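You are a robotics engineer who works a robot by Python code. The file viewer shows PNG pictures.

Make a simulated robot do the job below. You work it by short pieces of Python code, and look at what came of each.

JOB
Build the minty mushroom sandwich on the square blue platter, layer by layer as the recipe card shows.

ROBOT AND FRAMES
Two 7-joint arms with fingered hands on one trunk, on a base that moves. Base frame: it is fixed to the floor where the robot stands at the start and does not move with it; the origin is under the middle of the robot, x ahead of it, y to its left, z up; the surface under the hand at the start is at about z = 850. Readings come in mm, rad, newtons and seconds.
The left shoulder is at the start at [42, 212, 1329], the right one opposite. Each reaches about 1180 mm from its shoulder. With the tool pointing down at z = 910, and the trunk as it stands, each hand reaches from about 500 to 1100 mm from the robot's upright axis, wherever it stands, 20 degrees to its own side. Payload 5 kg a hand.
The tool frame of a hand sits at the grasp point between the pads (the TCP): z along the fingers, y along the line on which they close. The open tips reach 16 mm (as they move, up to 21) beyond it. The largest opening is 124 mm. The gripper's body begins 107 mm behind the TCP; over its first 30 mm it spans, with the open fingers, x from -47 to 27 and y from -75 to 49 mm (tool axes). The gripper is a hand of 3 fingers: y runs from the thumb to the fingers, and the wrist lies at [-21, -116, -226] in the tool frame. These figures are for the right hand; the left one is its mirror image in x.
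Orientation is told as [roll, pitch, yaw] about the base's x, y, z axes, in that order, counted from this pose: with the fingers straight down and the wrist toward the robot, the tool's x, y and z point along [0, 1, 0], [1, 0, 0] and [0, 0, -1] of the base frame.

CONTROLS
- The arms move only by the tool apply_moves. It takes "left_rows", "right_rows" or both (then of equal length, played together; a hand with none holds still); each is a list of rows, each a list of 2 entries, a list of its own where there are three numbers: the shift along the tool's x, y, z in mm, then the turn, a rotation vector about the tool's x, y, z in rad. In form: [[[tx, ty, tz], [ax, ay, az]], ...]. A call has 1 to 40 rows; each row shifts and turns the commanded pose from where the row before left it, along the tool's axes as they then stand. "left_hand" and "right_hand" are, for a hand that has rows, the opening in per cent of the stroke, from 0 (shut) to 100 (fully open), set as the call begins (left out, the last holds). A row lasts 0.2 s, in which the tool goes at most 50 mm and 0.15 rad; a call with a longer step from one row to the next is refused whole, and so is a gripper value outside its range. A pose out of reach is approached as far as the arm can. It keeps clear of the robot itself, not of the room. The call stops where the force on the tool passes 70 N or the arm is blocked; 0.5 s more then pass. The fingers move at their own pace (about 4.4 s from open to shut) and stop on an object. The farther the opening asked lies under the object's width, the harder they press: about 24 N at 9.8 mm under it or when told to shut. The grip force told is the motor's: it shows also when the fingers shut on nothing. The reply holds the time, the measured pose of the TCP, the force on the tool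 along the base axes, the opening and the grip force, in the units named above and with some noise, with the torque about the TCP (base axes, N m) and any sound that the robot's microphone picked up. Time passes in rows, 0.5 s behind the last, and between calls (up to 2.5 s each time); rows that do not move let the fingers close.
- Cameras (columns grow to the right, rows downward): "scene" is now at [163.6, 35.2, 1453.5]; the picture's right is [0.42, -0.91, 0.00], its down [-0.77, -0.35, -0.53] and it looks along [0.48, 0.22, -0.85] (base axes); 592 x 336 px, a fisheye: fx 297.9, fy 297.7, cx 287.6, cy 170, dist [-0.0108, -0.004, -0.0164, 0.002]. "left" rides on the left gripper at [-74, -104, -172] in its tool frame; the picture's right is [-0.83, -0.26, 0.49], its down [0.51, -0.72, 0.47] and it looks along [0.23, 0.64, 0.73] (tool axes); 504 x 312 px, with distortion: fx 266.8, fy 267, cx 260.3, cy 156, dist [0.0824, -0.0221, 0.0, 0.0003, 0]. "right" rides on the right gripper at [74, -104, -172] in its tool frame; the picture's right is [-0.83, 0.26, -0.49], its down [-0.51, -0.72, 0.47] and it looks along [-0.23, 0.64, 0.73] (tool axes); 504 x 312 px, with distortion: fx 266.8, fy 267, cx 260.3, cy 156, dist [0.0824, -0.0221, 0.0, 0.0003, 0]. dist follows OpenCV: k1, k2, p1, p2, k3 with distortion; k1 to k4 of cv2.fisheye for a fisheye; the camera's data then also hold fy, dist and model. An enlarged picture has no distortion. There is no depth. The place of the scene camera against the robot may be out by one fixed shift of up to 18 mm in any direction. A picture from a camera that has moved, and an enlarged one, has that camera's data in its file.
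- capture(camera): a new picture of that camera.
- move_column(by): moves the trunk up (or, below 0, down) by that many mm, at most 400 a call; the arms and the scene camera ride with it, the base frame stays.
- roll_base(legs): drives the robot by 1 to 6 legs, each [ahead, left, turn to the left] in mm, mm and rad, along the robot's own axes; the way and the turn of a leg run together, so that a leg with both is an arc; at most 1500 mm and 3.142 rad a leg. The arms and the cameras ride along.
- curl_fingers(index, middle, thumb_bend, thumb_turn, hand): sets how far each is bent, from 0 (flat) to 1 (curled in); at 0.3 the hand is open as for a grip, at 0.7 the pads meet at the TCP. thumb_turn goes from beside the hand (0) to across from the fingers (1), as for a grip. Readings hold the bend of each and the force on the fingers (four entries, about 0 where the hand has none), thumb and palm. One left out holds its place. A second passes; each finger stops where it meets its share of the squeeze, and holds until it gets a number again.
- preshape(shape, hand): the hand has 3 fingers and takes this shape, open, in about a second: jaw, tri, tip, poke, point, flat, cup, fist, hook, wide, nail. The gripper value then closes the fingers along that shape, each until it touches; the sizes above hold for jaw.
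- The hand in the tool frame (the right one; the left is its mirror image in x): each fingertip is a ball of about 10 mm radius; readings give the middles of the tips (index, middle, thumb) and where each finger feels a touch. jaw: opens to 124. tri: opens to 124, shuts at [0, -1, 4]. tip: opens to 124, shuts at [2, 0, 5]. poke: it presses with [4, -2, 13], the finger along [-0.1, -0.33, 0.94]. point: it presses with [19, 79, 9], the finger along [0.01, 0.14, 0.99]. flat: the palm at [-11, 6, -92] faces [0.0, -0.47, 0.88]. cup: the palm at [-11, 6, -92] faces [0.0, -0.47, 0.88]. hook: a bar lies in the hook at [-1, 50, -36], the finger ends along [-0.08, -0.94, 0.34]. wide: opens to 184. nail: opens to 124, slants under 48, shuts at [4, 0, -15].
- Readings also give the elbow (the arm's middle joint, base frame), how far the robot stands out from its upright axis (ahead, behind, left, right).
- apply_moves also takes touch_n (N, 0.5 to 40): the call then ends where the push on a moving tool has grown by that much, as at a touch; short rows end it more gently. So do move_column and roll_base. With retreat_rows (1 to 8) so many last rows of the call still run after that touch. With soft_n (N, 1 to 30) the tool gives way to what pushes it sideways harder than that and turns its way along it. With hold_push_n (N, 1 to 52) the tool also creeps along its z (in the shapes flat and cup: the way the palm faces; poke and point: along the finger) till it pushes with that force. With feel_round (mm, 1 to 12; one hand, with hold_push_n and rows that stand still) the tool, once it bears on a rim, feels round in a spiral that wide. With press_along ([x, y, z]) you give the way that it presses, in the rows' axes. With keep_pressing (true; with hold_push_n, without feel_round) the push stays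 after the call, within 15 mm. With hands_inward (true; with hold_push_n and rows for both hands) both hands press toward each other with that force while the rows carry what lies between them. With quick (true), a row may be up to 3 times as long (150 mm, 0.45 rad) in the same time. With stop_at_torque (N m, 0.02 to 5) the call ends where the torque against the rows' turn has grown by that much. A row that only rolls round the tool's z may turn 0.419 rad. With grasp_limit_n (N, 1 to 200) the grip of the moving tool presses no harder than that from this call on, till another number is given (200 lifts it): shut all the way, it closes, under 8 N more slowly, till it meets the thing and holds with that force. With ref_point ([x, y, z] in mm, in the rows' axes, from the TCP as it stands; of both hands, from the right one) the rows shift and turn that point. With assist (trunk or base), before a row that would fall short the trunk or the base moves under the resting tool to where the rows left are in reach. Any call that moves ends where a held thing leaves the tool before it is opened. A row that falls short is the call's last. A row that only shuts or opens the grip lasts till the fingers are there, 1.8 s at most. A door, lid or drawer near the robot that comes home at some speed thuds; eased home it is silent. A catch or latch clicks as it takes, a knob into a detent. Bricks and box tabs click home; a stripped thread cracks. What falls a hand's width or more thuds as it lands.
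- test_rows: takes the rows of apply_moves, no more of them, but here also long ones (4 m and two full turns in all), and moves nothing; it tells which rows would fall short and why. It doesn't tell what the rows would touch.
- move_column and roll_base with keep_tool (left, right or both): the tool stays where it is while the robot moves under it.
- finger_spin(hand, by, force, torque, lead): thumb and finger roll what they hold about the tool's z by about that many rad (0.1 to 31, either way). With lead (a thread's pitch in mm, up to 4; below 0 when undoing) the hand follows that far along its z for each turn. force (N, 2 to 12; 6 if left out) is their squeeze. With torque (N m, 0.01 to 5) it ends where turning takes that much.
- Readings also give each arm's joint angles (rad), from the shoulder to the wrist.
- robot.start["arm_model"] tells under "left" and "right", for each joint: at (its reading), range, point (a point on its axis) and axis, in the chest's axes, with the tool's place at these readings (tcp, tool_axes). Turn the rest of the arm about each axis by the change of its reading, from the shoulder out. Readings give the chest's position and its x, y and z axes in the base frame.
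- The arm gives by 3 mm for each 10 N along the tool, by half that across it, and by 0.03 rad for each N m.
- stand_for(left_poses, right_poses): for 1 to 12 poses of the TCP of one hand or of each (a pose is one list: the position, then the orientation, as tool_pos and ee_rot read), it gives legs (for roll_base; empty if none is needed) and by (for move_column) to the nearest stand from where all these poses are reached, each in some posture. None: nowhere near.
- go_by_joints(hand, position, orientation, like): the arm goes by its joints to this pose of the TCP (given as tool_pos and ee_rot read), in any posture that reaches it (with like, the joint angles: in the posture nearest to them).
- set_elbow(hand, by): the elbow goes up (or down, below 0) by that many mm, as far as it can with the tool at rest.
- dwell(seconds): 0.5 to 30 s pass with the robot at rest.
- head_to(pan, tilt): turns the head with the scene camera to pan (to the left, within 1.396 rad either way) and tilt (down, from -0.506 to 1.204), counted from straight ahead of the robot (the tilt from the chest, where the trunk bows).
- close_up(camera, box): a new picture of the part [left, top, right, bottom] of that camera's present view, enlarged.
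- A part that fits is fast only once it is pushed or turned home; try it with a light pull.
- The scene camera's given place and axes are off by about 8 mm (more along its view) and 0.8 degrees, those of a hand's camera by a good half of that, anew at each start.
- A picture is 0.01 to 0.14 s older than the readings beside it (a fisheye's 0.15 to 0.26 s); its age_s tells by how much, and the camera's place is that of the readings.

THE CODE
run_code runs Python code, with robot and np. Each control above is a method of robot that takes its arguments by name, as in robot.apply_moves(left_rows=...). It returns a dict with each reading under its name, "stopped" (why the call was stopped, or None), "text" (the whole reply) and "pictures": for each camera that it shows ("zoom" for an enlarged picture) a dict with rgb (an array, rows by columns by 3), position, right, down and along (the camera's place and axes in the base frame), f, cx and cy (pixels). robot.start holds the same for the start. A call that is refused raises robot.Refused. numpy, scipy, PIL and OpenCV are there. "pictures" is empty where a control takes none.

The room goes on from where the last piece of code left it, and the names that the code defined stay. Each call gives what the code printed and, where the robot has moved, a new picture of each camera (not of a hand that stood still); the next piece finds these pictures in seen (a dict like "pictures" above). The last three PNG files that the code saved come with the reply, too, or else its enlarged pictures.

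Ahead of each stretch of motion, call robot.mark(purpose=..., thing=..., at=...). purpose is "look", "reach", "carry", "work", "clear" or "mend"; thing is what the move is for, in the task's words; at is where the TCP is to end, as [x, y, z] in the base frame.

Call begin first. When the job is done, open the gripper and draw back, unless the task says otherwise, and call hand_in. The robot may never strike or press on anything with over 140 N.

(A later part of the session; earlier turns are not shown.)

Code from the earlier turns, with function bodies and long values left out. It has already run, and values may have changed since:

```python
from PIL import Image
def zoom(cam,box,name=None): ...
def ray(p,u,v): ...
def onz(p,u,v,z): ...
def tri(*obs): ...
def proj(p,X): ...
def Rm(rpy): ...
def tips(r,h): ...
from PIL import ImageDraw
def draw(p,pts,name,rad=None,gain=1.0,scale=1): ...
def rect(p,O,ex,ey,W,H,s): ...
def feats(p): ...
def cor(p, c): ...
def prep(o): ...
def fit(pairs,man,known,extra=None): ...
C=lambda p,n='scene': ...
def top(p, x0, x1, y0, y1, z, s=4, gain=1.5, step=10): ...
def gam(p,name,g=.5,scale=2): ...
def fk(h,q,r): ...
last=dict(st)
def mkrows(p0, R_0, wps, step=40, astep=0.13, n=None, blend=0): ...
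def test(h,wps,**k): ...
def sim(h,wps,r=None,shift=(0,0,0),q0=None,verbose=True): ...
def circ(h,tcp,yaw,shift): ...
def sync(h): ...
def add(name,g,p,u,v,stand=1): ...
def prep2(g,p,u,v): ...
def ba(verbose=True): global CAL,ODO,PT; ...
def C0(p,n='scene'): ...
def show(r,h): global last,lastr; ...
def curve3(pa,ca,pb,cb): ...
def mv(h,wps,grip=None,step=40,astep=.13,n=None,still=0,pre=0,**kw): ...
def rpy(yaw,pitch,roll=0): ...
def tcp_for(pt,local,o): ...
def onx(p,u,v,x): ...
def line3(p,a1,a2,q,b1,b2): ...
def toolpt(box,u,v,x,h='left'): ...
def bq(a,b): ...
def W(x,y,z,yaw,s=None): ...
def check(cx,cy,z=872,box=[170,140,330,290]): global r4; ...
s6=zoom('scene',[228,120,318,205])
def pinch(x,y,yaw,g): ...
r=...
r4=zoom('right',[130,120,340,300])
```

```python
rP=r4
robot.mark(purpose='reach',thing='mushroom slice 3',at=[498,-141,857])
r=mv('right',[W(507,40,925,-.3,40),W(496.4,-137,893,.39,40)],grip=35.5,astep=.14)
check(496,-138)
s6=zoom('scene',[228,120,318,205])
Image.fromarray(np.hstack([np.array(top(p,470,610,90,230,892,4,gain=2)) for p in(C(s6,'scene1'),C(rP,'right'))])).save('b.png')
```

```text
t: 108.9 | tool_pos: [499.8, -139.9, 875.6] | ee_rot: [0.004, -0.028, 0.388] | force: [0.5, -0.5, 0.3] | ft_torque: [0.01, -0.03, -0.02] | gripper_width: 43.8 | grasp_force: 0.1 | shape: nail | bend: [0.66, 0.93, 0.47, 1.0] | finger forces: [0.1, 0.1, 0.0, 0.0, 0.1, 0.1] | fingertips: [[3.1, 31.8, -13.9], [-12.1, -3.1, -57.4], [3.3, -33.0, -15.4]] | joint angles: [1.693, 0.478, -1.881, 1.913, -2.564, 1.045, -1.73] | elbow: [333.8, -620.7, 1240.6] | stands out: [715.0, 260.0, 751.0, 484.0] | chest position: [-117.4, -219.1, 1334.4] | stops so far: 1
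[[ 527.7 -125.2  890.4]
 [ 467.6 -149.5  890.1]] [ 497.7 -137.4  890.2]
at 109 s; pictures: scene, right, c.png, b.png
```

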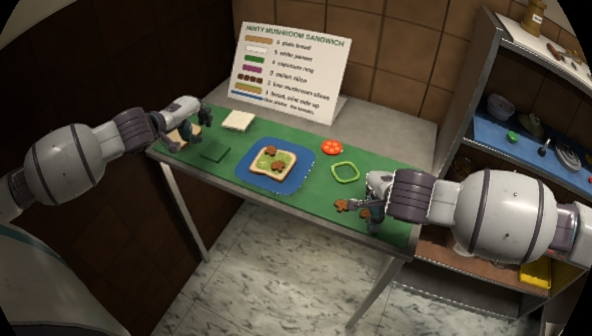

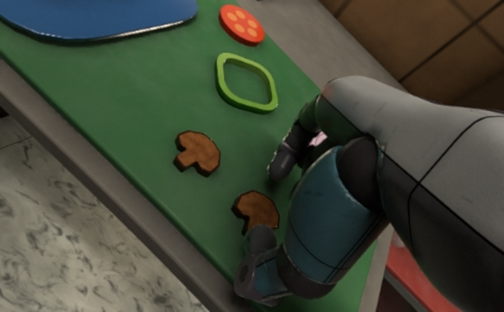

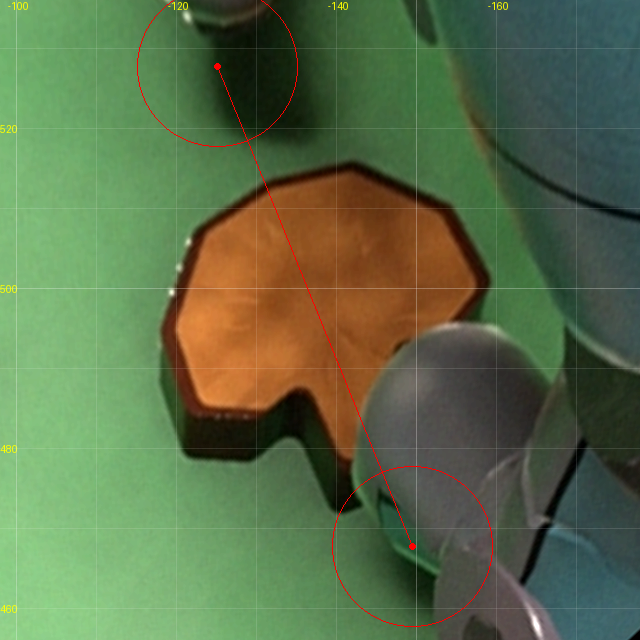

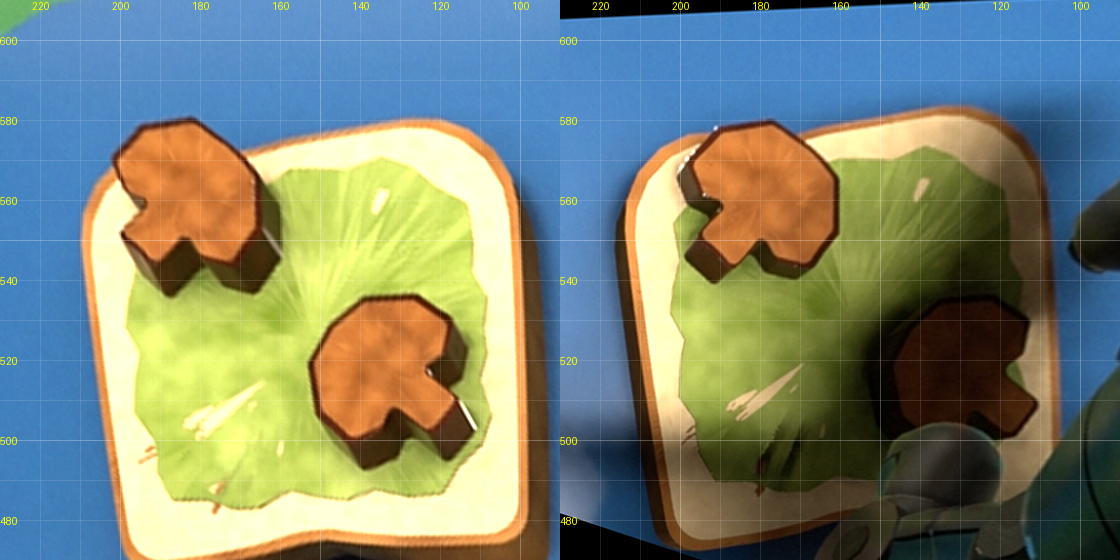

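```python
pinch(495.8,-137.8,.39,26)
```

```text
t: 109.8 | tool_pos: [498.1, -142.2, 857.5] | ee_rot: [0.003, -0.029, 0.387] | force: [0.8, 0.1, 3.1] | ft_torque: [-0.03, 0.02, -0.01] | gripper_width: 44.0 | grasp_force: 0.1 | shape: nail | bend: [0.66, 0.93, 0.47, 1.0] | finger forces: [1.9, 0.0, 0.1, 0.1, 1.7, 0.0] | fingertips: [[2.8, 32.6, -14.7], [-12.1, -3.1, -57.4], [3.1, -32.2, -17.8]] | touch: [[7.6, 27.3, -4.5], -, [2.2, -32.3, -6.2]] | joint angles: [1.667, 0.476, -1.89, 1.894, -2.595, 1.031, -1.721] | elbow: [329.0, -618.8, 1228.2] | stands out: [715.0, 260.0, 751.0, 483.0] | chest position: [-117.8, -219.6, 1334.5] | stops so far: 1
mid [ 496.8 -139.6  873.8]
t: 110.5 | tool_pos: [498.2, -142.2, 857.3] | ee_rot: [0.004, -0.028, 0.387] | force: [-0.2, 0.0, 4.6] | mean force: [0.23, -0.66, 5.24] | ft_torque: [0.02, 0.05, 0.0] | gripper_width: 44.3 | grasp_force: 0.0 | shape: nail | bend: [0.66, 0.93, 0.47, 1.0] | finger forces: [2.1, 0.0, 0.0, 0.0, 2.5, 0.0] | fingertips: [[2.8, 32.6, -14.7], [-12.1, -3.1, -57.4], [3.1, -32.2, -17.8]] | touch: [[7.7, 27.5, -4.6], -, [2.1, -33.0, -6.0]] | joint angles: [1.667, 0.476, -1.89, 1.892, -2.595, 1.03, -1.723] | elbow: [329.0, -618.8, 1228.2] | stands out: [715.0, 260.0, 751.0, 483.0] | chest position: [-119.3, -218.5, 1336.5] | stops so far: 1
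[[ 527.  -127.5  872.9]
 [ 466.8 -151.7  874.2]]
t: 112.8 | tool_pos: [499.8, -142.0, 856.0] | ee_rot: [0.003, -0.031, 0.389] | force: [0.1, -0.2, 4.1] | mean force: [0.38, 0.05, 3.13] | ft_torque: [0.04, 0.01, -0.01] | gripper_width: 32.2 | grasp_force: 0.7 | shape: nail | bend: [0.71, 0.95, 0.5, 1.0] | finger forces: [1.3, 0.1, 0.1, 0.0, 0.7, 0.1] | fingertips: [[4.1, 25.1, -15.0], [-12.4, -3.7, -59.6], [3.8, -26.9, -16.9]] | touch: [[9.8, 18.6, -4.5], -, [2.7, -27.9, -6.7]] | joint angles: [1.667, 0.476, -1.89, 1.892, -2.597, 1.03, -1.721] | elbow: [330.7, -618.9, 1229.8] | stands out: [711.0, 260.0, 751.0, 483.0] | chest position: [-117.7, -219.1, 1335.9] | stops so far: 1
[[ 521.  -128.9  871.8]
 [ 473.  -148.9  872.1]]
at 113 s; pictures: scene, right, a.png
```

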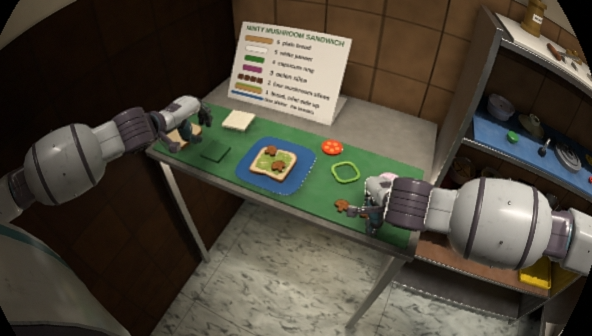

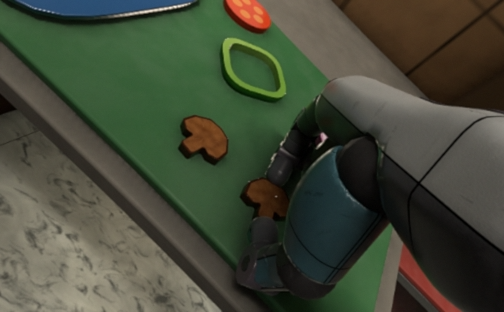

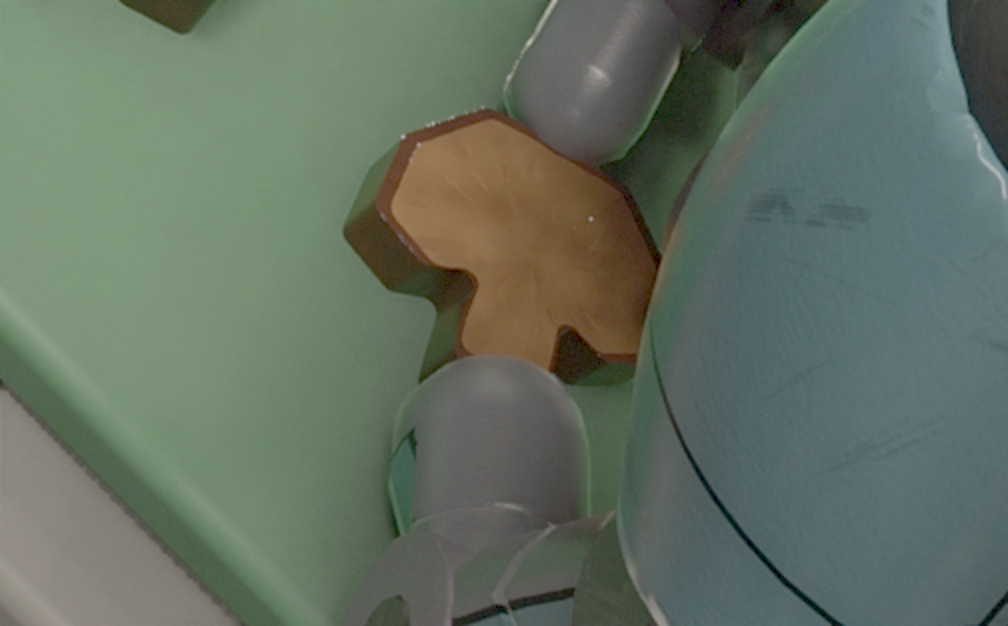

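```python
robot.mark(purpose='carry',thing='mushroom slice 3',at=[511,177,880])
r=mv('right',[W(497,-139,894,.39,11),W(497,-120,914,.43,20),W(505,156,922,.87,36),W(508,178,910,.9,17),W(508,179,895,.9,8)])
r4=zoom('right',[150,120,340,290]);gam(r4,'b.png',.6,2)
if not r['stopped']:
    robot.mark(purpose='clear',thing='mushroom slice 3',at=[511,177,905])
    r=mv('right',[W(508,179,920,.9,13)],grip=36,pre=1)
r4=zoom('right',[130,120,340,300]);gam(r4,'a.png',.6,2)
```

```text
t: 116.9 | tool_pos: [511.3, 178.6, 877.5] | ee_rot: [0.002, -0.02, 0.894] | force: [0.6, -1.3, 1.3] | ft_torque: [0.03, 0.0, 0.03] | gripper_width: 31.1 | grasp_force: 0.0 | shape: nail | bend: [0.71, 0.94, 0.5, 1.0] | finger forces: [0.0, 0.0, 0.1, 0.1, 0.1, 0.0] | fingertips: [[3.8, 23.9, -14.8], [-13.8, -4.1, -56.8], [2.7, -27.8, -16.1]] | joint angles: [1.571, -0.091, -1.695, 1.286, -2.255, 0.846, -2.429] | elbow: [351.9, -350.0, 1184.1] | stands out: [705.0, 260.0, 751.0, 283.0] | chest position: [-117.5, -219.2, 1335.8] | stops so far: 1
t: 118.6 | tool_pos: [510.6, 179.6, 903.4] | ee_rot: [0.002, -0.022, 0.894] | force: [0.9, 0.1, 0.0] | ft_torque: [0.01, 0.01, 0.01] | gripper_width: 44.4 | grasp_force: 0.2 | shape: nail | bend: [0.65, 0.93, 0.46, 1.0] | finger forces: [0.0, 0.1, 0.0, 0.1, 0.0, 0.0] | fingertips: [[2.7, 31.7, -13.7], [-13.3, -3.9, -57.4], [3.2, -32.8, -16.1]] | joint angles: [1.555, -0.08, -1.62, 1.314, -2.269, 0.913, -2.466] | elbow: [353.1, -356.7, 1180.6] | stands out: [707.0, 260.0, 751.0, 283.0] | chest position: [-117.2, -219.0, 1335.5] | stops so far: 1
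at 119 s; pictures: scene, right, b.png, a.png
```

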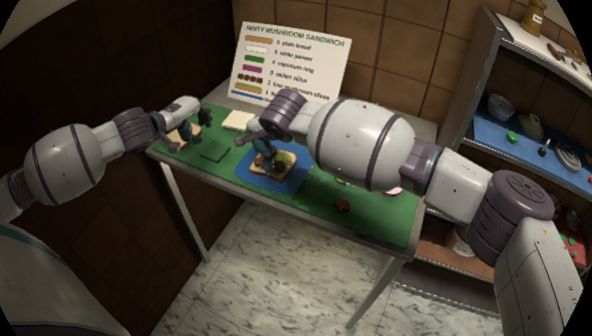

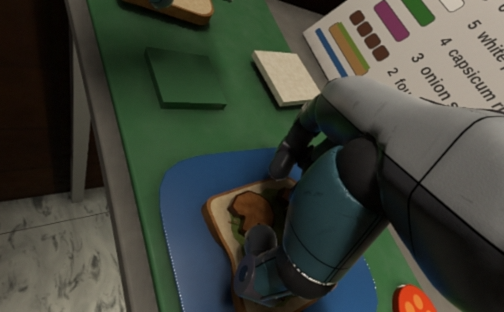

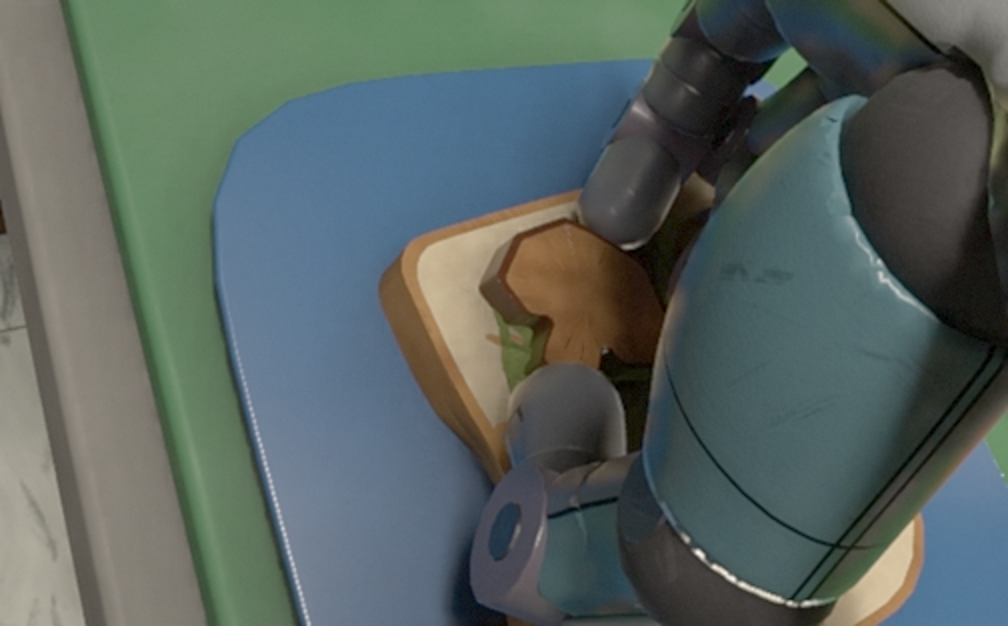

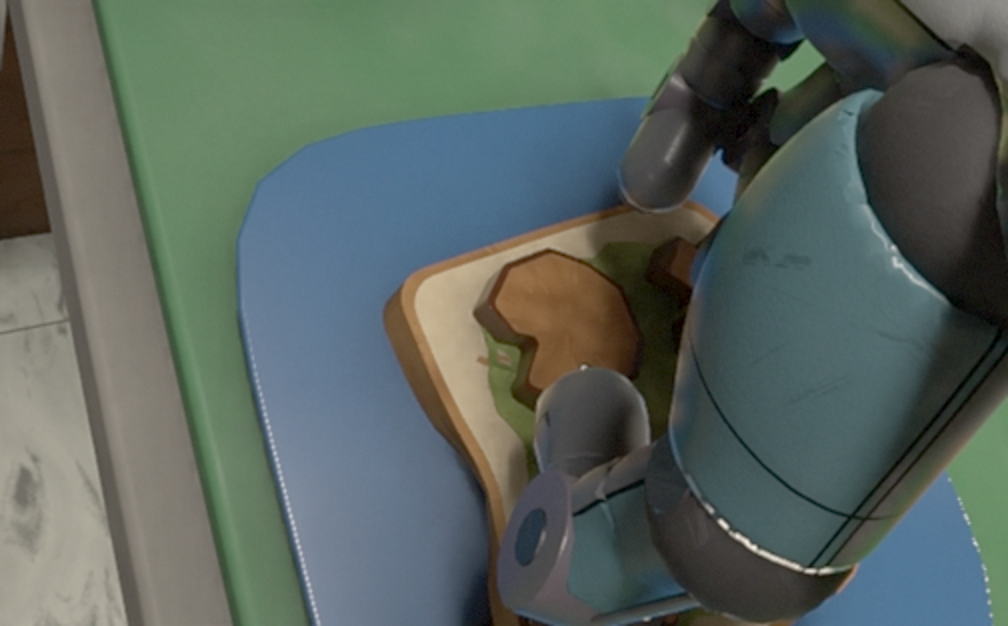

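```python
robot.mark(purpose='reach',thing='mushroom slice 4',at=[493,-72,857])
r=mv('right',[W(502,75,926,.5,38),W(492.3,-67.3,894,-.03,38)],astep=.14)
check(492,-68)
s6=zoom('scene',[228,120,318,205])
top(C(s6,'scene1'),470,610,90,230,894,5,gain=2).save('b.png')
```

```text
t: 120.5 | tool_pos: [491.2, -71.4, 879.5] | ee_rot: [0.001, -0.018, -0.032] | force: [-0.5, 0.2, -0.7] | ft_torque: [0.03, -0.02, -0.01] | gripper_width: 44.4 | grasp_force: 0.1 | shape: nail | bend: [0.65, 0.93, 0.46, 1.0] | finger forces: [0.1, 0.0, 0.0, 0.0, 0.0, 0.0] | fingertips: [[2.7, 31.7, -13.7], [-13.3, -3.9, -57.4], [3.2, -32.8, -16.1]] | joint angles: [1.431, 0.279, -1.585, 1.812, -2.679, 1.548, -1.553] | elbow: [323.8, -526.7, 1126.7] | stands out: [714.0, 260.0, 750.0, 373.0] | chest position: [-116.9, -219.4, 1336.2] | stops so far: 1
[[522.7 -69.7 893.8]
 [458.2 -67.2 895. ]] [490.5 -68.4 894.4]
at 121 s; pictures: scene, right, c.png, b.png
```

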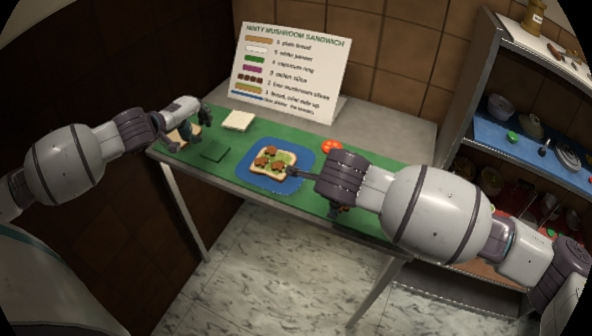

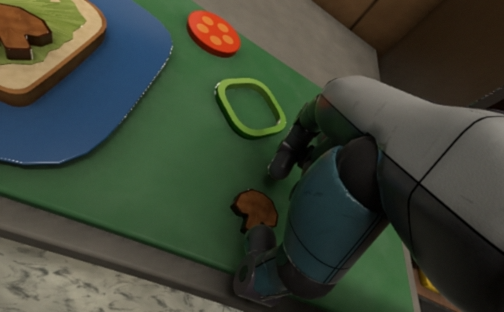

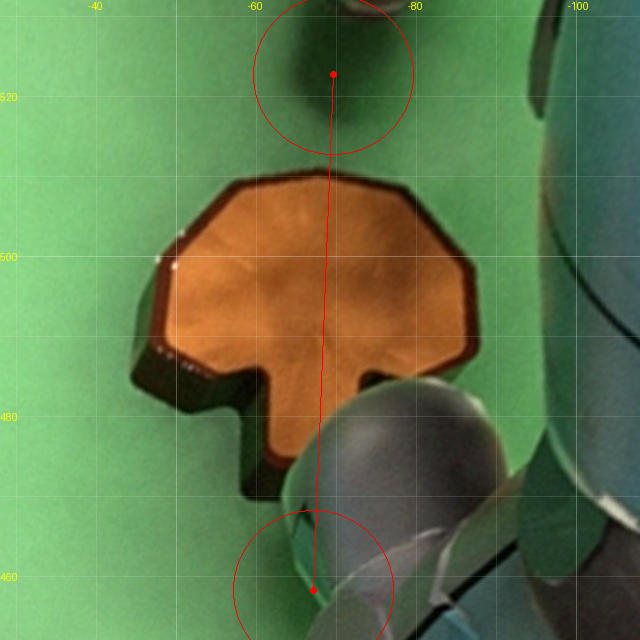

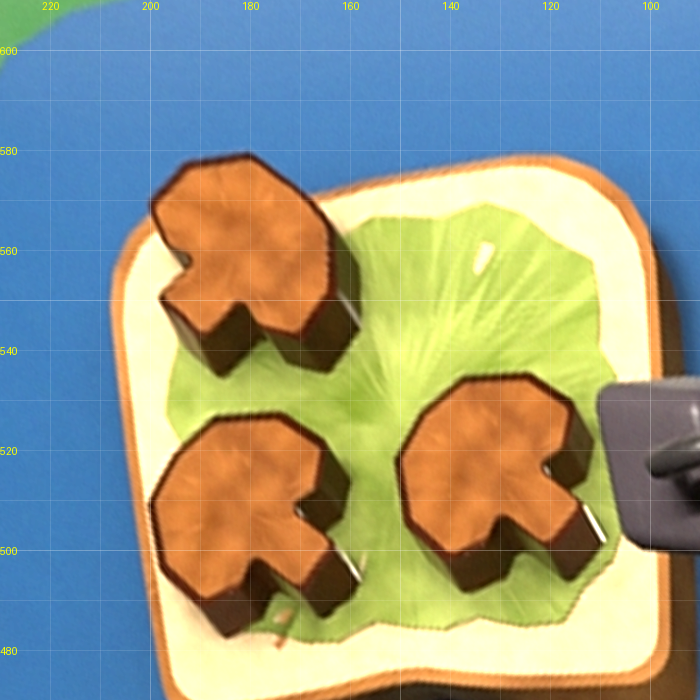

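```python
pinch(492.8,-67,-.03,26)
T=tips(last,'right')[[0,2]]
if T[:,2].max()<873.8 and last['right_gripper_width']<34:
    robot.mark(purpose='carry',thing='mushroom slice 4',at=[566,131,880])
    r=mv('right',[W(492.5,-67.5,894,-.03,11),W(498,-52,914,.08,20),W(557,116,922,.92,34),W(563.5,131.5,910,.98,17),W(563.5,132,895,.98,8)])
    r4=zoom('right',[150,120,340,290]);gam(r4,'b.png',.6,2)
```

```text
t: 121.5 | tool_pos: [493.3, -69.6, 858.9] | ee_rot: [-0.006, -0.018, -0.028] | force: [1.0, 1.5, 1.3] | ft_torque: [-0.01, -0.03, 0.03] | gripper_width: 44.8 | grasp_force: 0.0 | shape: nail | bend: [0.65, 0.93, 0.46, 1.0] | finger forces: [1.2, 0.1, 0.0, 0.0, 0.1, 0.1] | fingertips: [[2.9, 31.8, -14.2], [-13.3, -3.9, -57.4], [3.2, -32.8, -16.1]] | touch: [[8.0, 27.5, -4.1], -, -] | joint angles: [1.415, 0.271, -1.606, 1.782, -2.7, 1.524, -1.548] | elbow: [322.0, -524.7, 1121.8] | stands out: [715.0, 260.0, 751.0, 369.0] | chest position: [-118.3, -219.5, 1334.6] | stops so far: 1
mid [492.6 -66.4 874. ]
t: 122.1 | tool_pos: [493.4, -69.6, 858.4] | ee_rot: [-0.004, -0.02, -0.028] | force: [0.4, 1.0, 4.5] | mean force: [1.29, 0.36, 3.36] | ft_torque: [0.07, -0.09, 0.0] | gripper_width: 45.0 | grasp_force: 0.1 | shape: nail | bend: [0.66, 0.93, 0.46, 1.0] | finger forces: [3.6, 0.0, 0.0, 0.0, 0.5, 0.0] | fingertips: [[2.9, 31.8, -14.2], [-13.3, -3.9, -57.4], [3.0, -33.0, -16.8]] | touch: [[8.4, 27.8, -4.3], -, [3.1, -33.3, -6.0]] | joint angles: [1.414, 0.272, -1.606, 1.782, -2.702, 1.522, -1.546] | elbow: [326.0, -523.3, 1123.1] | stands out: [715.0, 260.0, 751.0, 369.0] | chest position: [-118.5, -219.6, 1334.6] | stops so far: 1
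[[525.  -67.5 873.2]
 [460.2 -65.6 874.5]]
t: 124.2 | tool_pos: [494.1, -69.5, 856.4] | ee_rot: [-0.004, -0.018, -0.028] | force: [0.8, -0.4, 5.1] | mean force: [0.44, -0.03, 3.29] | ft_torque: [0.02, -0.03, 0.02] | gripper_width: 32.2 | grasp_force: 0.7 | shape: nail | bend: [0.71, 0.96, 0.5, 1.0] | finger forces: [2.0, 0.0, 0.0, 0.0, 0.9, 0.0] | fingertips: [[4.6, 25.1, -15.0], [-13.0, -3.4, -62.8], [3.2, -26.9, -16.8]] | touch: [[9.2, 17.6, -5.0], -, [3.4, -26.4, -6.2]] | joint angles: [1.414, 0.271, -1.606, 1.78, -2.702, 1.522, -1.546] | elbow: [322.0, -522.1, 1123.6] | stands out: [710.0, 260.0, 751.0, 369.0] | chest position: [-118.5, -219.5, 1334.6] | stops so far: 1
[[519.  -65.5 871.8]
 [467.  -65.5 872.7]]
t: 127.3 | tool_pos: [566.4, 130.6, 882.0] | ee_rot: [-0.002, -0.025, 0.979] | force: [-0.5, -0.5, 1.6] | ft_torque: [-0.02, 0.0, 0.04] | gripper_width: 32.2 | grasp_force: 0.0 | shape: nail | bend: [0.71, 0.93, 0.5, 1.0] | finger forces: [0.1, 0.0, 0.1, 0.1, 0.1, 0.0] | fingertips: [[3.9, 26.2, -13.5], [-13.1, -4.7, -57.9], [3.2, -26.9, -16.8]] | joint angles: [1.571, -0.017, -1.648, 1.225, -2.098, 0.773, -2.716] | elbow: [360.1, -387.3, 1186.8] | stands out: [759.0, 260.0, 751.0, 279.0] | chest position: [-118.3, -219.7, 1334.4] | stops so far: 1 | stopped in row 14 (right hand): the held thing left the tool; the commanded pose is now the measured one
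at 128 s; pictures: scene, right, a.png, b.png
```

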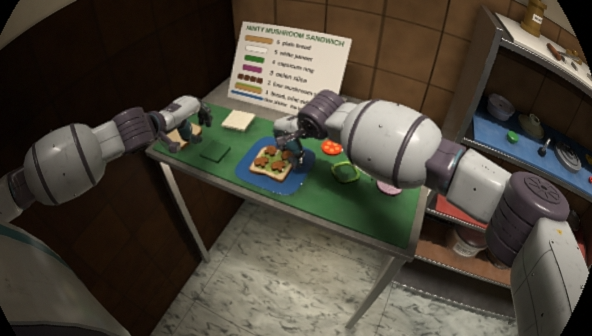

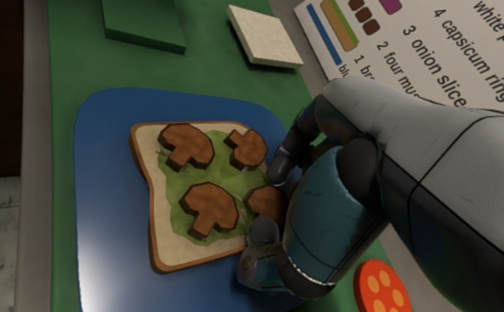

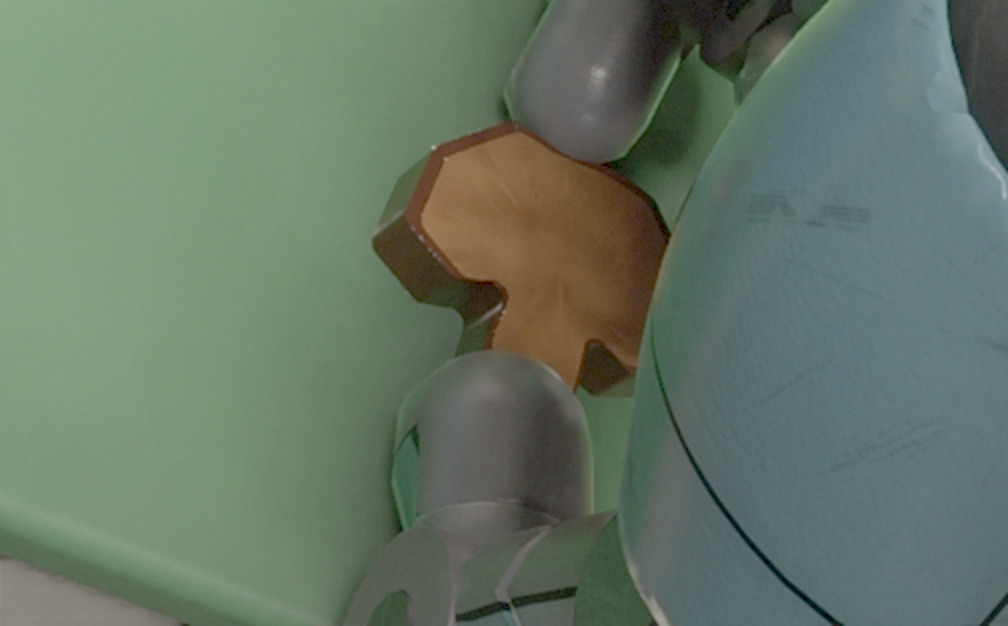

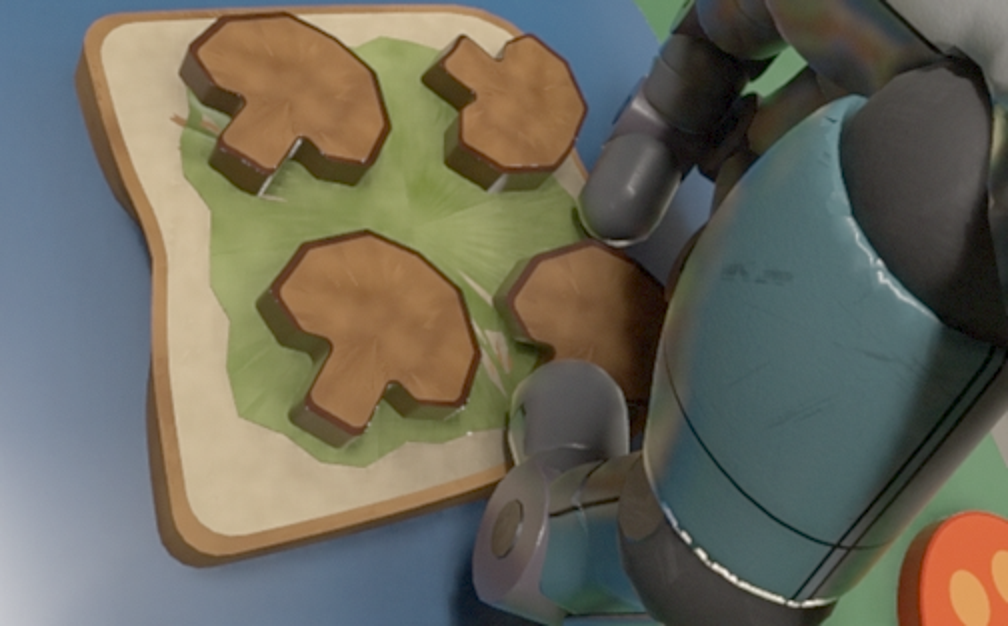

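```python
robot.mark(purpose='clear',thing='mushroom slice 4',at=[566,131,925])
r=mv('right',[W(563.5,132,942,.98,15)])
r4=zoom('right',[110,120,340,300]);gam(r4,'a.png',.6,2)
s6=zoom('scene',[228,120,318,205])
Image.fromarray(np.hstack([np.array(top(p,470,610,80,220,894,4,gain=2)) for p in(C(s6,'scene1'),C(r4,'right'))])).save('b.png')
```

```text
t: 128.8 | tool_pos: [566.2, 130.4, 926.1] | ee_rot: [-0.001, -0.026, 0.978] | force: [0.8, -0.3, -0.6] | ft_torque: [-0.01, 0.04, 0.0] | gripper_width: 31.2 | grasp_force: 0.1 | shape: nail | bend: [0.71, 0.93, 0.5, 1.0] | finger forces: [0.0, 0.0, 0.0, 0.1, 0.1, 0.0] | fingertips: [[3.9, 26.2, -13.5], [-13.1, -4.7, -57.9], [3.7, -27.3, -16.7]] | joint angles: [1.621, -0.002, -1.625, 1.276, -2.068, 0.82, -2.702] | elbow: [365.9, -394.9, 1210.9] | stands out: [760.0, 260.0, 751.0, 278.0] | chest position: [-118.2, -219.5, 1334.4] | stops so far: 1
at 129 s; pictures: scene, right, a.png, b.png
```

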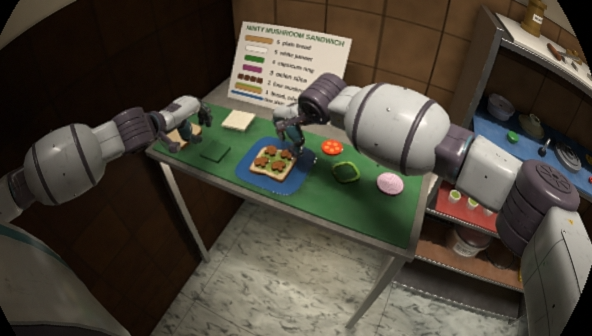

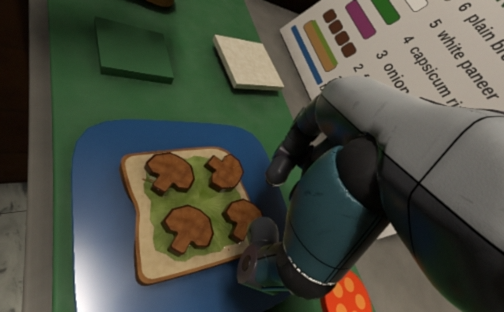

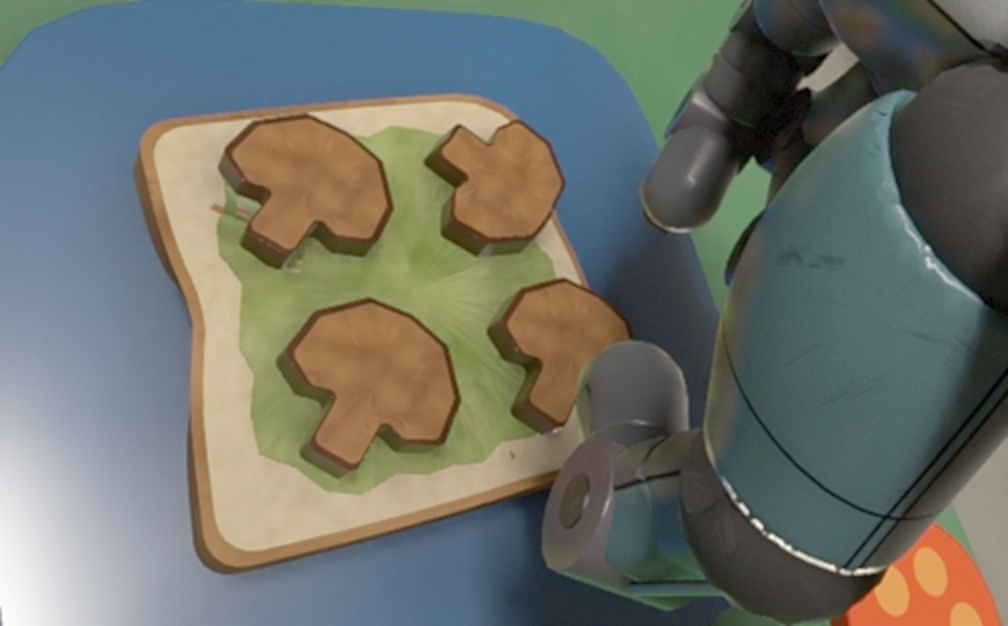

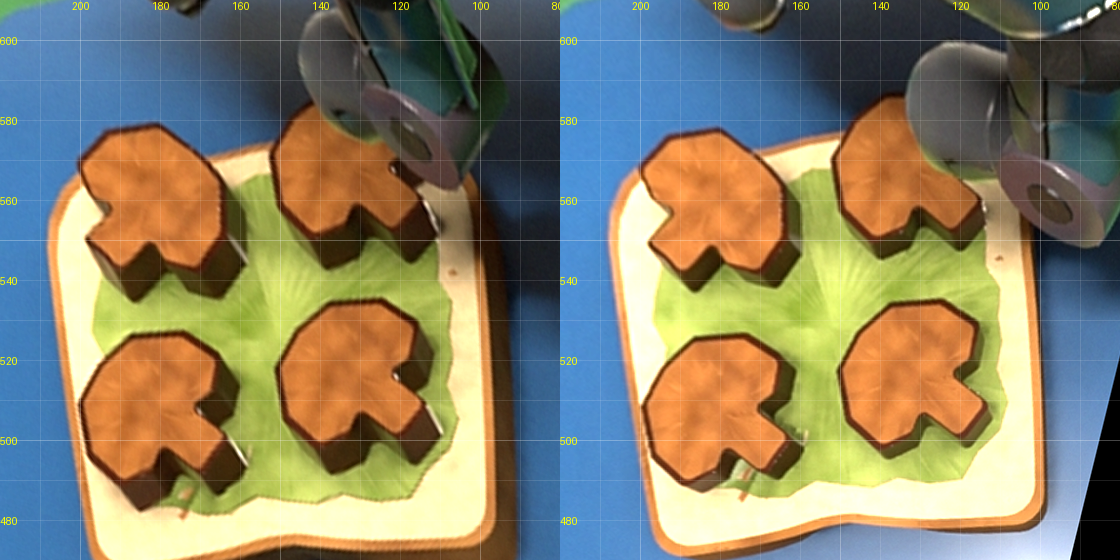

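```python
robot.mark(purpose='reach',thing='onion slice',at=[616,-158,880])
r=robot.preshape(shape='jaw',hand='right');show(r,'right')
r=mv('right',[([592,-10,935],[0,0,.55],42),([616,-157.5,908],[0,0,.15],38)],grip=69,grasp_limit_n=10)
def check(cx,cy,z=872,box=[170,140,330,290],h='right',half=40,s=8,idx=[0,2]):
    global r4
    r4=zoom(h,box);im=top(C(r4,h),cx-half,cx+half,cy-half,cy+half,z,s,gain=2);d=ImageDraw.Draw(im)
    for t in tips(last,h)[idx]:
        u,v=(cy+half-t[1])*s,(cx+half-t[0])*s;d.ellipse([u-10*s,v-10*s,u+10*s,v+10*s],outline=(255,0,0));d.ellipse([u-3,v-3,u+3,v+3],fill=(255,0,0))
    im.save('c.png');print(tips(last,h))
check(615,-160,883.5,[150,120,350,311],half=65,s=5,idx=[0,1,2]);gam(r4,'a.png',.6,2)
```

```text
t: 129.7 | tool_pos: [566.5, 130.7, 926.0] | ee_rot: [-0.001, -0.026, 0.978] | force: [-0.9, 0.0, -0.5] | ft_torque: [-0.02, -0.01, -0.02] | gripper_width: 111.7 | grasp_force: 0.2 | shape: jaw | bend: [0.32, 0.37, 0.33, 0.98] | finger forces: [0.0, 0.0, 0.0, 0.1, 0.0, 0.1] | fingertips: [[8.4, 68.7, 3.8], [-16.4, 61.0, 4.7], [2.1, -68.9, 2.8]] | joint angles: [1.621, -0.003, -1.625, 1.274, -2.066, 0.82, -2.702] | elbow: [365.9, -394.9, 1210.9] | stands out: [781.0, 260.0, 751.0, 278.0] | chest position: [-118.0, -219.3, 1334.4] | stops so far: 1
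t: 132.2 | tool_pos: [614.9, -157.2, 907.6] | ee_rot: [0.006, 0.001, 0.148] | force: [0.5, 0.0, -0.5] | ft_torque: [-0.02, 0.01, 0.0] | gripper_width: 86.7 | grasp_force: 0.0 | shape: jaw | bend: [0.42, 0.42, 0.42, 0.99] | finger forces: [0.0, 0.0, 0.0, 0.0, 0.0, 0.0] | fingertips: [[7.6, 52.8, 5.2], [-16.2, 53.4, 4.6], [-0.6, -52.9, 3.7]] | joint angles: [1.578, 0.431, -1.599, 1.653, -2.461, 1.185, -1.887] | elbow: [329.0, -601.3, 1201.0] | stands out: [848.0, 260.0, 751.0, 454.0] | chest position: [-117.9, -219.1, 1334.1] | stops so far: 1
[[ 666.  -141.9  902.4]
 [ 670.1 -165.3  902.8]
 [ 562.7 -165.6  903.9]]
at 132 s; pictures: scene, right, c.png, a.png
```

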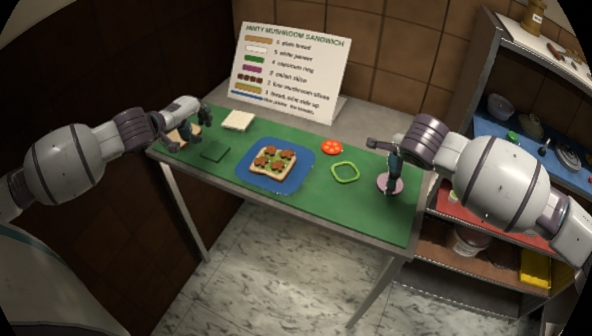

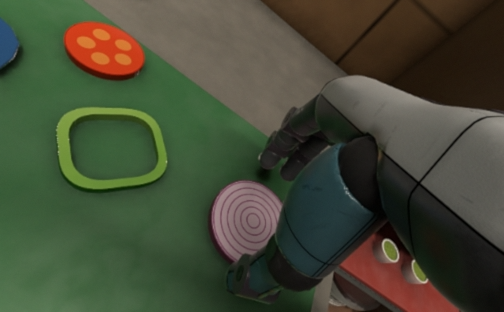

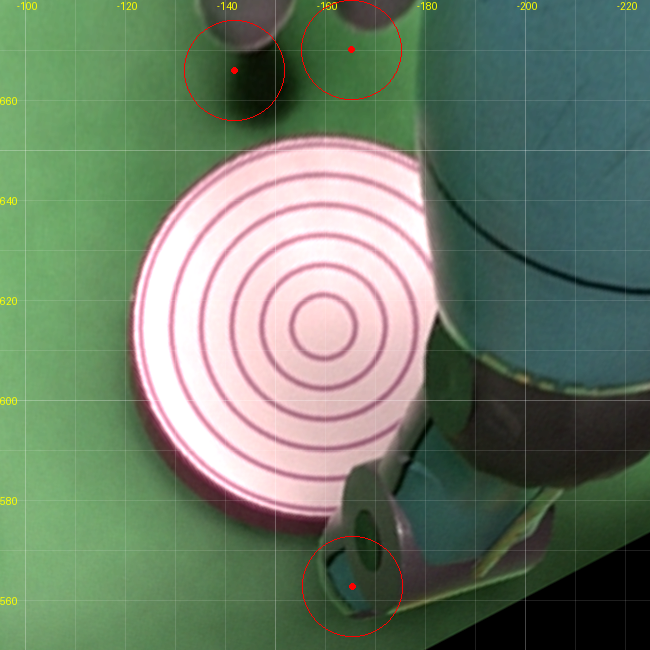

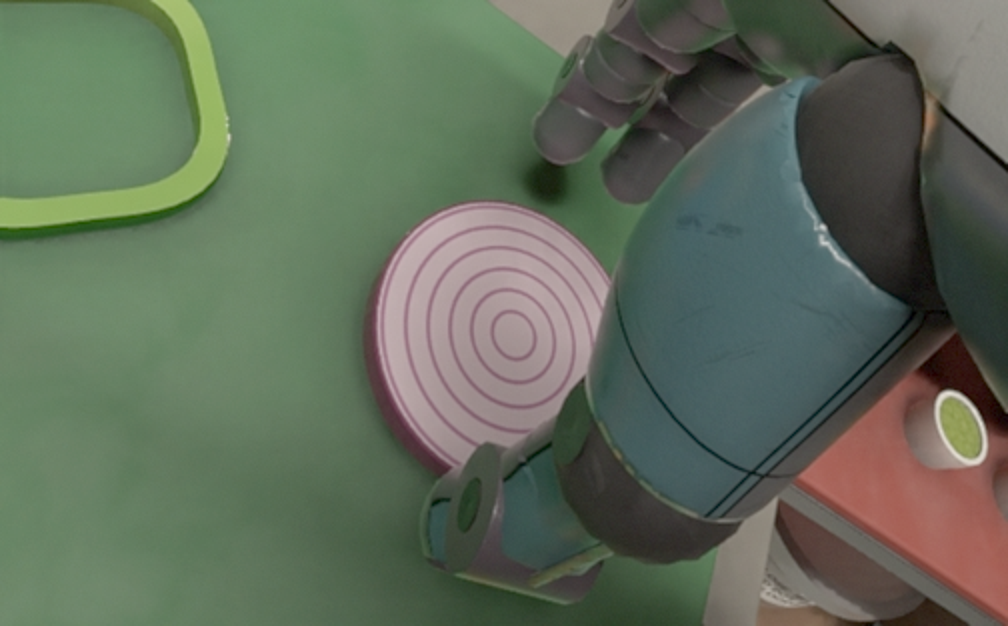

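```python
rO=robot.capture(camera='right')['pictures']['right'];rC=zoom('right',[40,90,190,205]);sC=zoom('scene',[322,150,368,196])
r=mv('right',[([614.5,-157.5,881],[0,0,.15])],step=10)
r=mv('right',[],grip=57,still=4,grasp_limit_n=4)
print(tips(last,'right'))
gam(zoom('right',[170,120,350,300]),'a.png',.6,2);gam(zoom('scene',[365,155,415,205]),'b.png',.6,1)
```

```text
t: 133.2 | tool_pos: [613.0, -157.8, 881.4] | ee_rot: [0.004, 0.003, 0.15] | force: [0.6, -0.9, -0.2] | ft_torque: [0.02, 0.0, -0.01] | gripper_width: 86.7 | grasp_force: 0.1 | shape: jaw | bend: [0.42, 0.42, 0.42, 0.99] | finger forces: [0.1, 0.1, 0.0, 0.0, 0.0, 0.0] | fingertips: [[7.6, 52.8, 5.2], [-16.2, 53.4, 4.6], [-0.6, -52.9, 3.7]] | joint angles: [1.55, 0.424, -1.614, 1.63, -2.492, 1.159, -1.876] | elbow: [325.5, -597.8, 1185.9] | stands out: [847.0, 260.0, 751.0, 452.0] | chest position: [-117.9, -219.4, 1334.1] | stops so far: 1
t: 134.7 | tool_pos: [612.8, -158.0, 880.9] | ee_rot: [0.004, 0.003, 0.15] | force: [0.3, 0.1, 0.6] | mean force: [0.03, -0.33, -0.09] | ft_torque: [0.0, -0.02, -0.05] | gripper_width: 71.6 | grasp_force: 3.4 | shape: jaw | bend: [0.48, 0.48, 0.46, 0.99] | finger forces: [0.0, 0.0, 0.0, 0.1, 0.0, 0.0] | fingertips: [[7.9, 43.8, 5.1], [-16.5, 43.6, 5.6], [-0.9, -47.6, 4.0]] | joint angles: [1.55, 0.424, -1.614, 1.63, -2.494, 1.159, -1.876] | elbow: [325.5, -597.8, 1185.9] | stands out: [843.0, 260.0, 751.0, 452.0] | chest position: [-117.9, -219.4, 1334.1] | stops so far: 1
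[[ 654.9 -143.6  875.7]
 [ 658.4 -167.8  875.1]
 [ 565.9 -166.   877. ]]
at 135 s; pictures: scene, right, a.png, b.png
```

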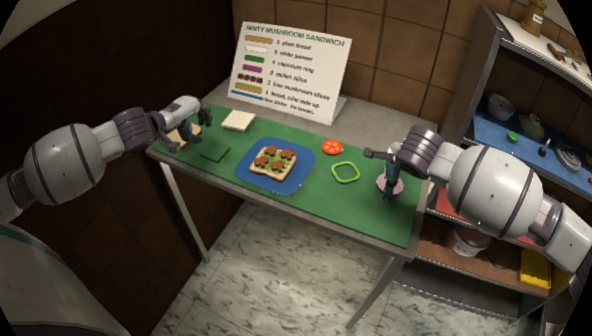

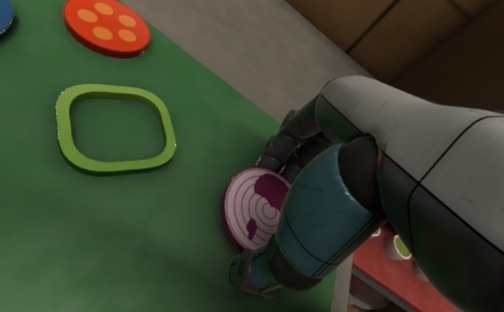

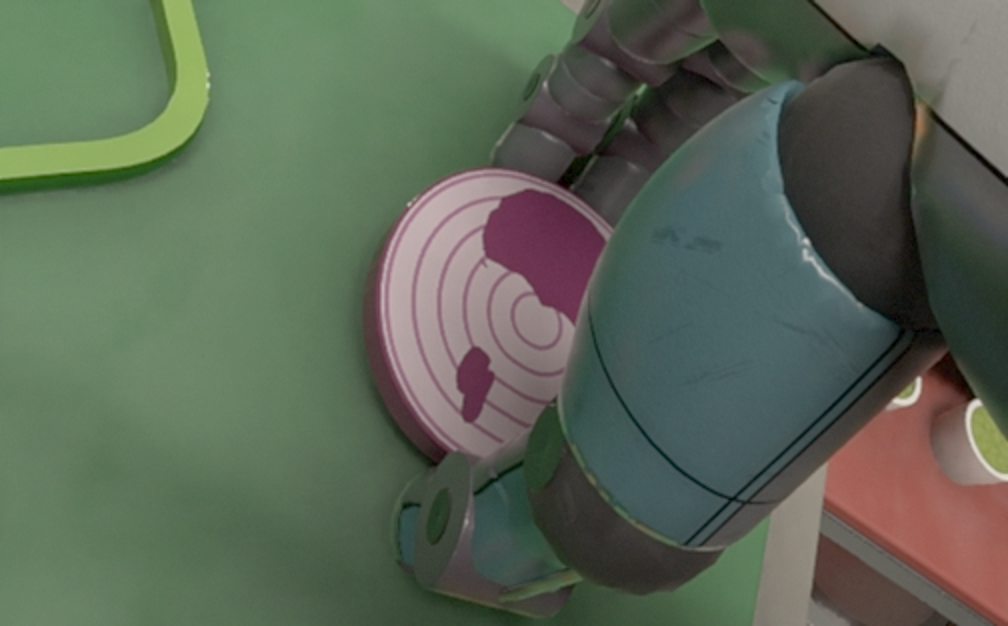

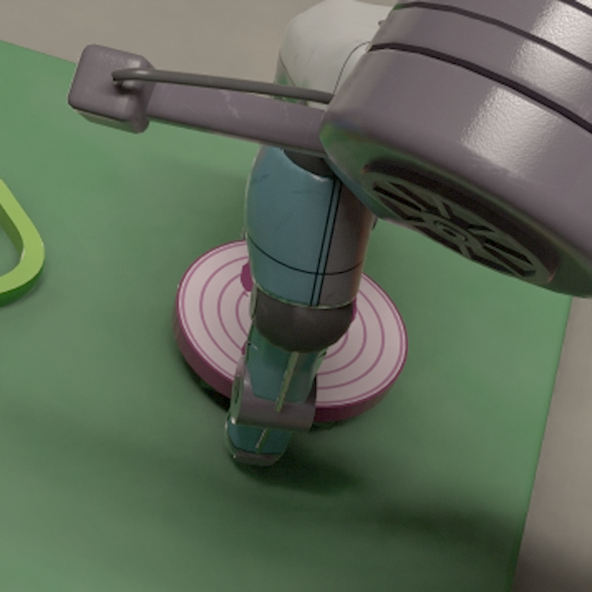

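```python
robot.mark(purpose='carry',thing='onion slice',at=[540,159,908])
r=mv('right',[([614.5,-157.5,905],[0,0,.15])],step=8.1)
gam(zoom('right',[170,120,350,300]),'a.png',.6,2);gam(zoom('scene',[365,150,415,200]),'b.png',.6,1)
```

```text
t: 135.7 | tool_pos: [615.3, -157.1, 904.9] | ee_rot: [0.004, 0.003, 0.15] | force: [1.1, -0.5, -0.2] | ft_torque: [0.05, 0.0, -0.01] | gripper_width: 71.5 | grasp_force: 2.0 | shape: jaw | bend: [0.48, 0.48, 0.46, 0.99] | finger forces: [0.0, 0.0, 0.0, 0.1, 0.1, 0.0] | fingertips: [[7.9, 43.8, 5.1], [-16.5, 43.6, 5.6], [-0.9, -47.6, 4.0]] | joint angles: [1.576, 0.431, -1.602, 1.653, -2.464, 1.183, -1.885] | elbow: [328.4, -595.7, 1199.2] | stands out: [843.0, 260.0, 751.0, 454.0] | chest position: [-117.9, -219.3, 1334.1] | stops so far: 1
at 136 s; pictures: scene, right, a.png, b.png
```

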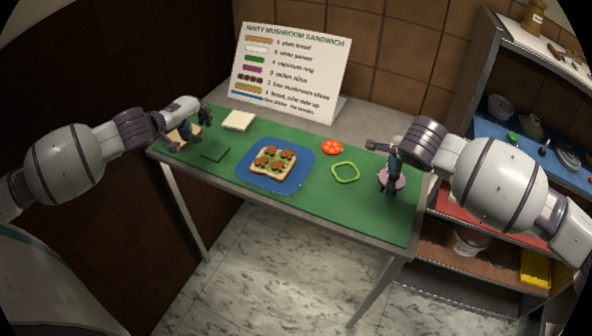

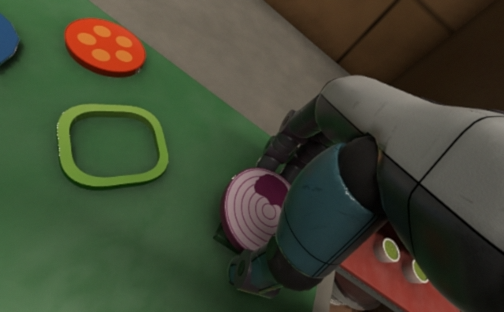

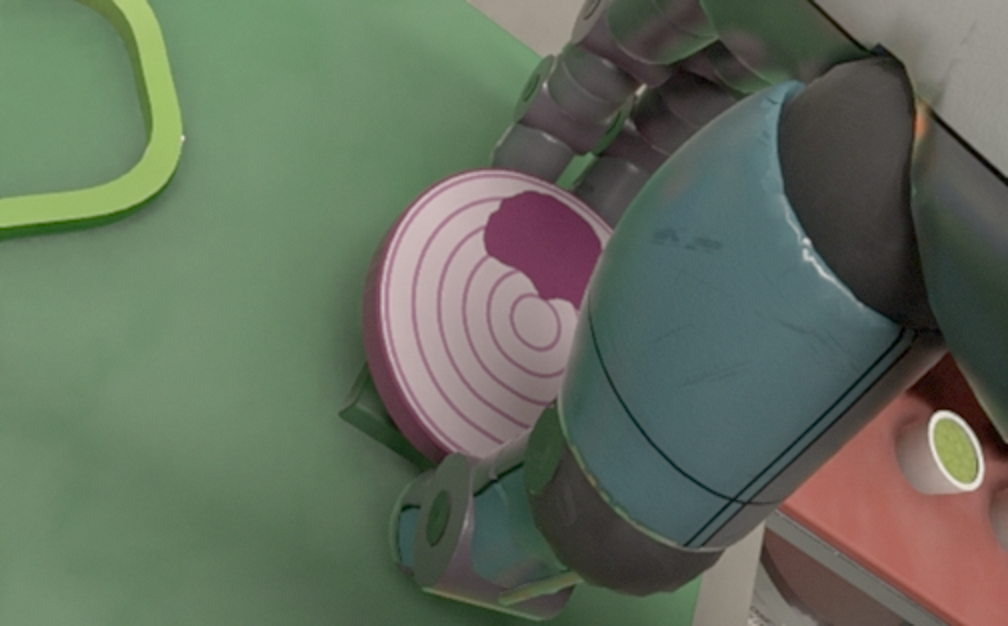

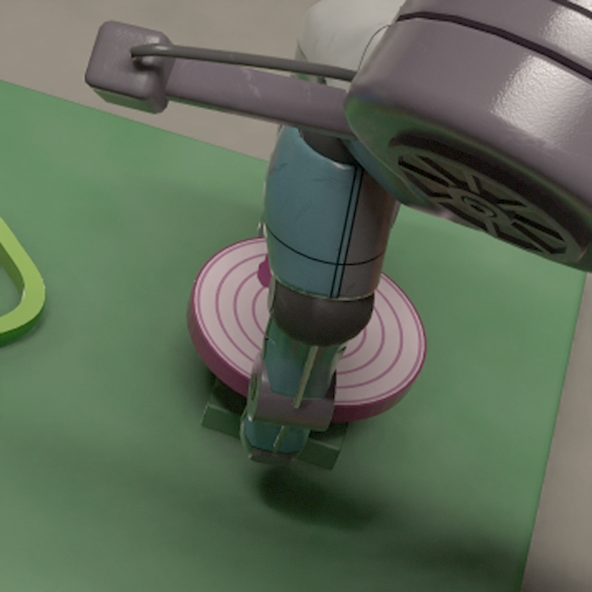

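```python
r=mv('right',[([610,-138,922],[0,0,.15],20),([543,135,932],[0,-.05,.1],38),([538,158,922],[0,-.07,.1],18),([538,159,906.5],[0,-.07,.1],8)])
check(537,157,907,[150,120,350,311],half=70,s=5,idx=[0,1,2]);gam(r4,'a.png',.6,2)
```

```text
t: 138.8 | tool_pos: [538.1, 158.4, 906.4] | ee_rot: [-0.003, -0.071, 0.105] | force: [0.4, -0.4, 0.1] | ft_torque: [0.01, 0.0, 0.0] | gripper_width: 71.5 | grasp_force: 1.4 | shape: jaw | bend: [0.48, 0.48, 0.46, 0.99] | finger forces: [0.0, 0.1, 0.0, 0.1, 0.0, 0.0] | fingertips: [[7.9, 43.8, 5.1], [-16.5, 43.6, 5.6], [-0.9, -47.6, 4.0]] | joint angles: [1.546, -0.183, -1.644, 1.278, -2.592, 1.374, -1.648] | elbow: [339.8, -309.2, 1177.1] | stands out: [763.0, 260.0, 751.0, 288.0] | chest position: [-117.9, -219.2, 1334.2] | stops so far: 1
[[581.1 170.9 904.4]
 [583.5 146.6 904. ]
 [491.3 152.5 899. ]]
at 139 s; pictures: scene, right, c.png, a.png
```

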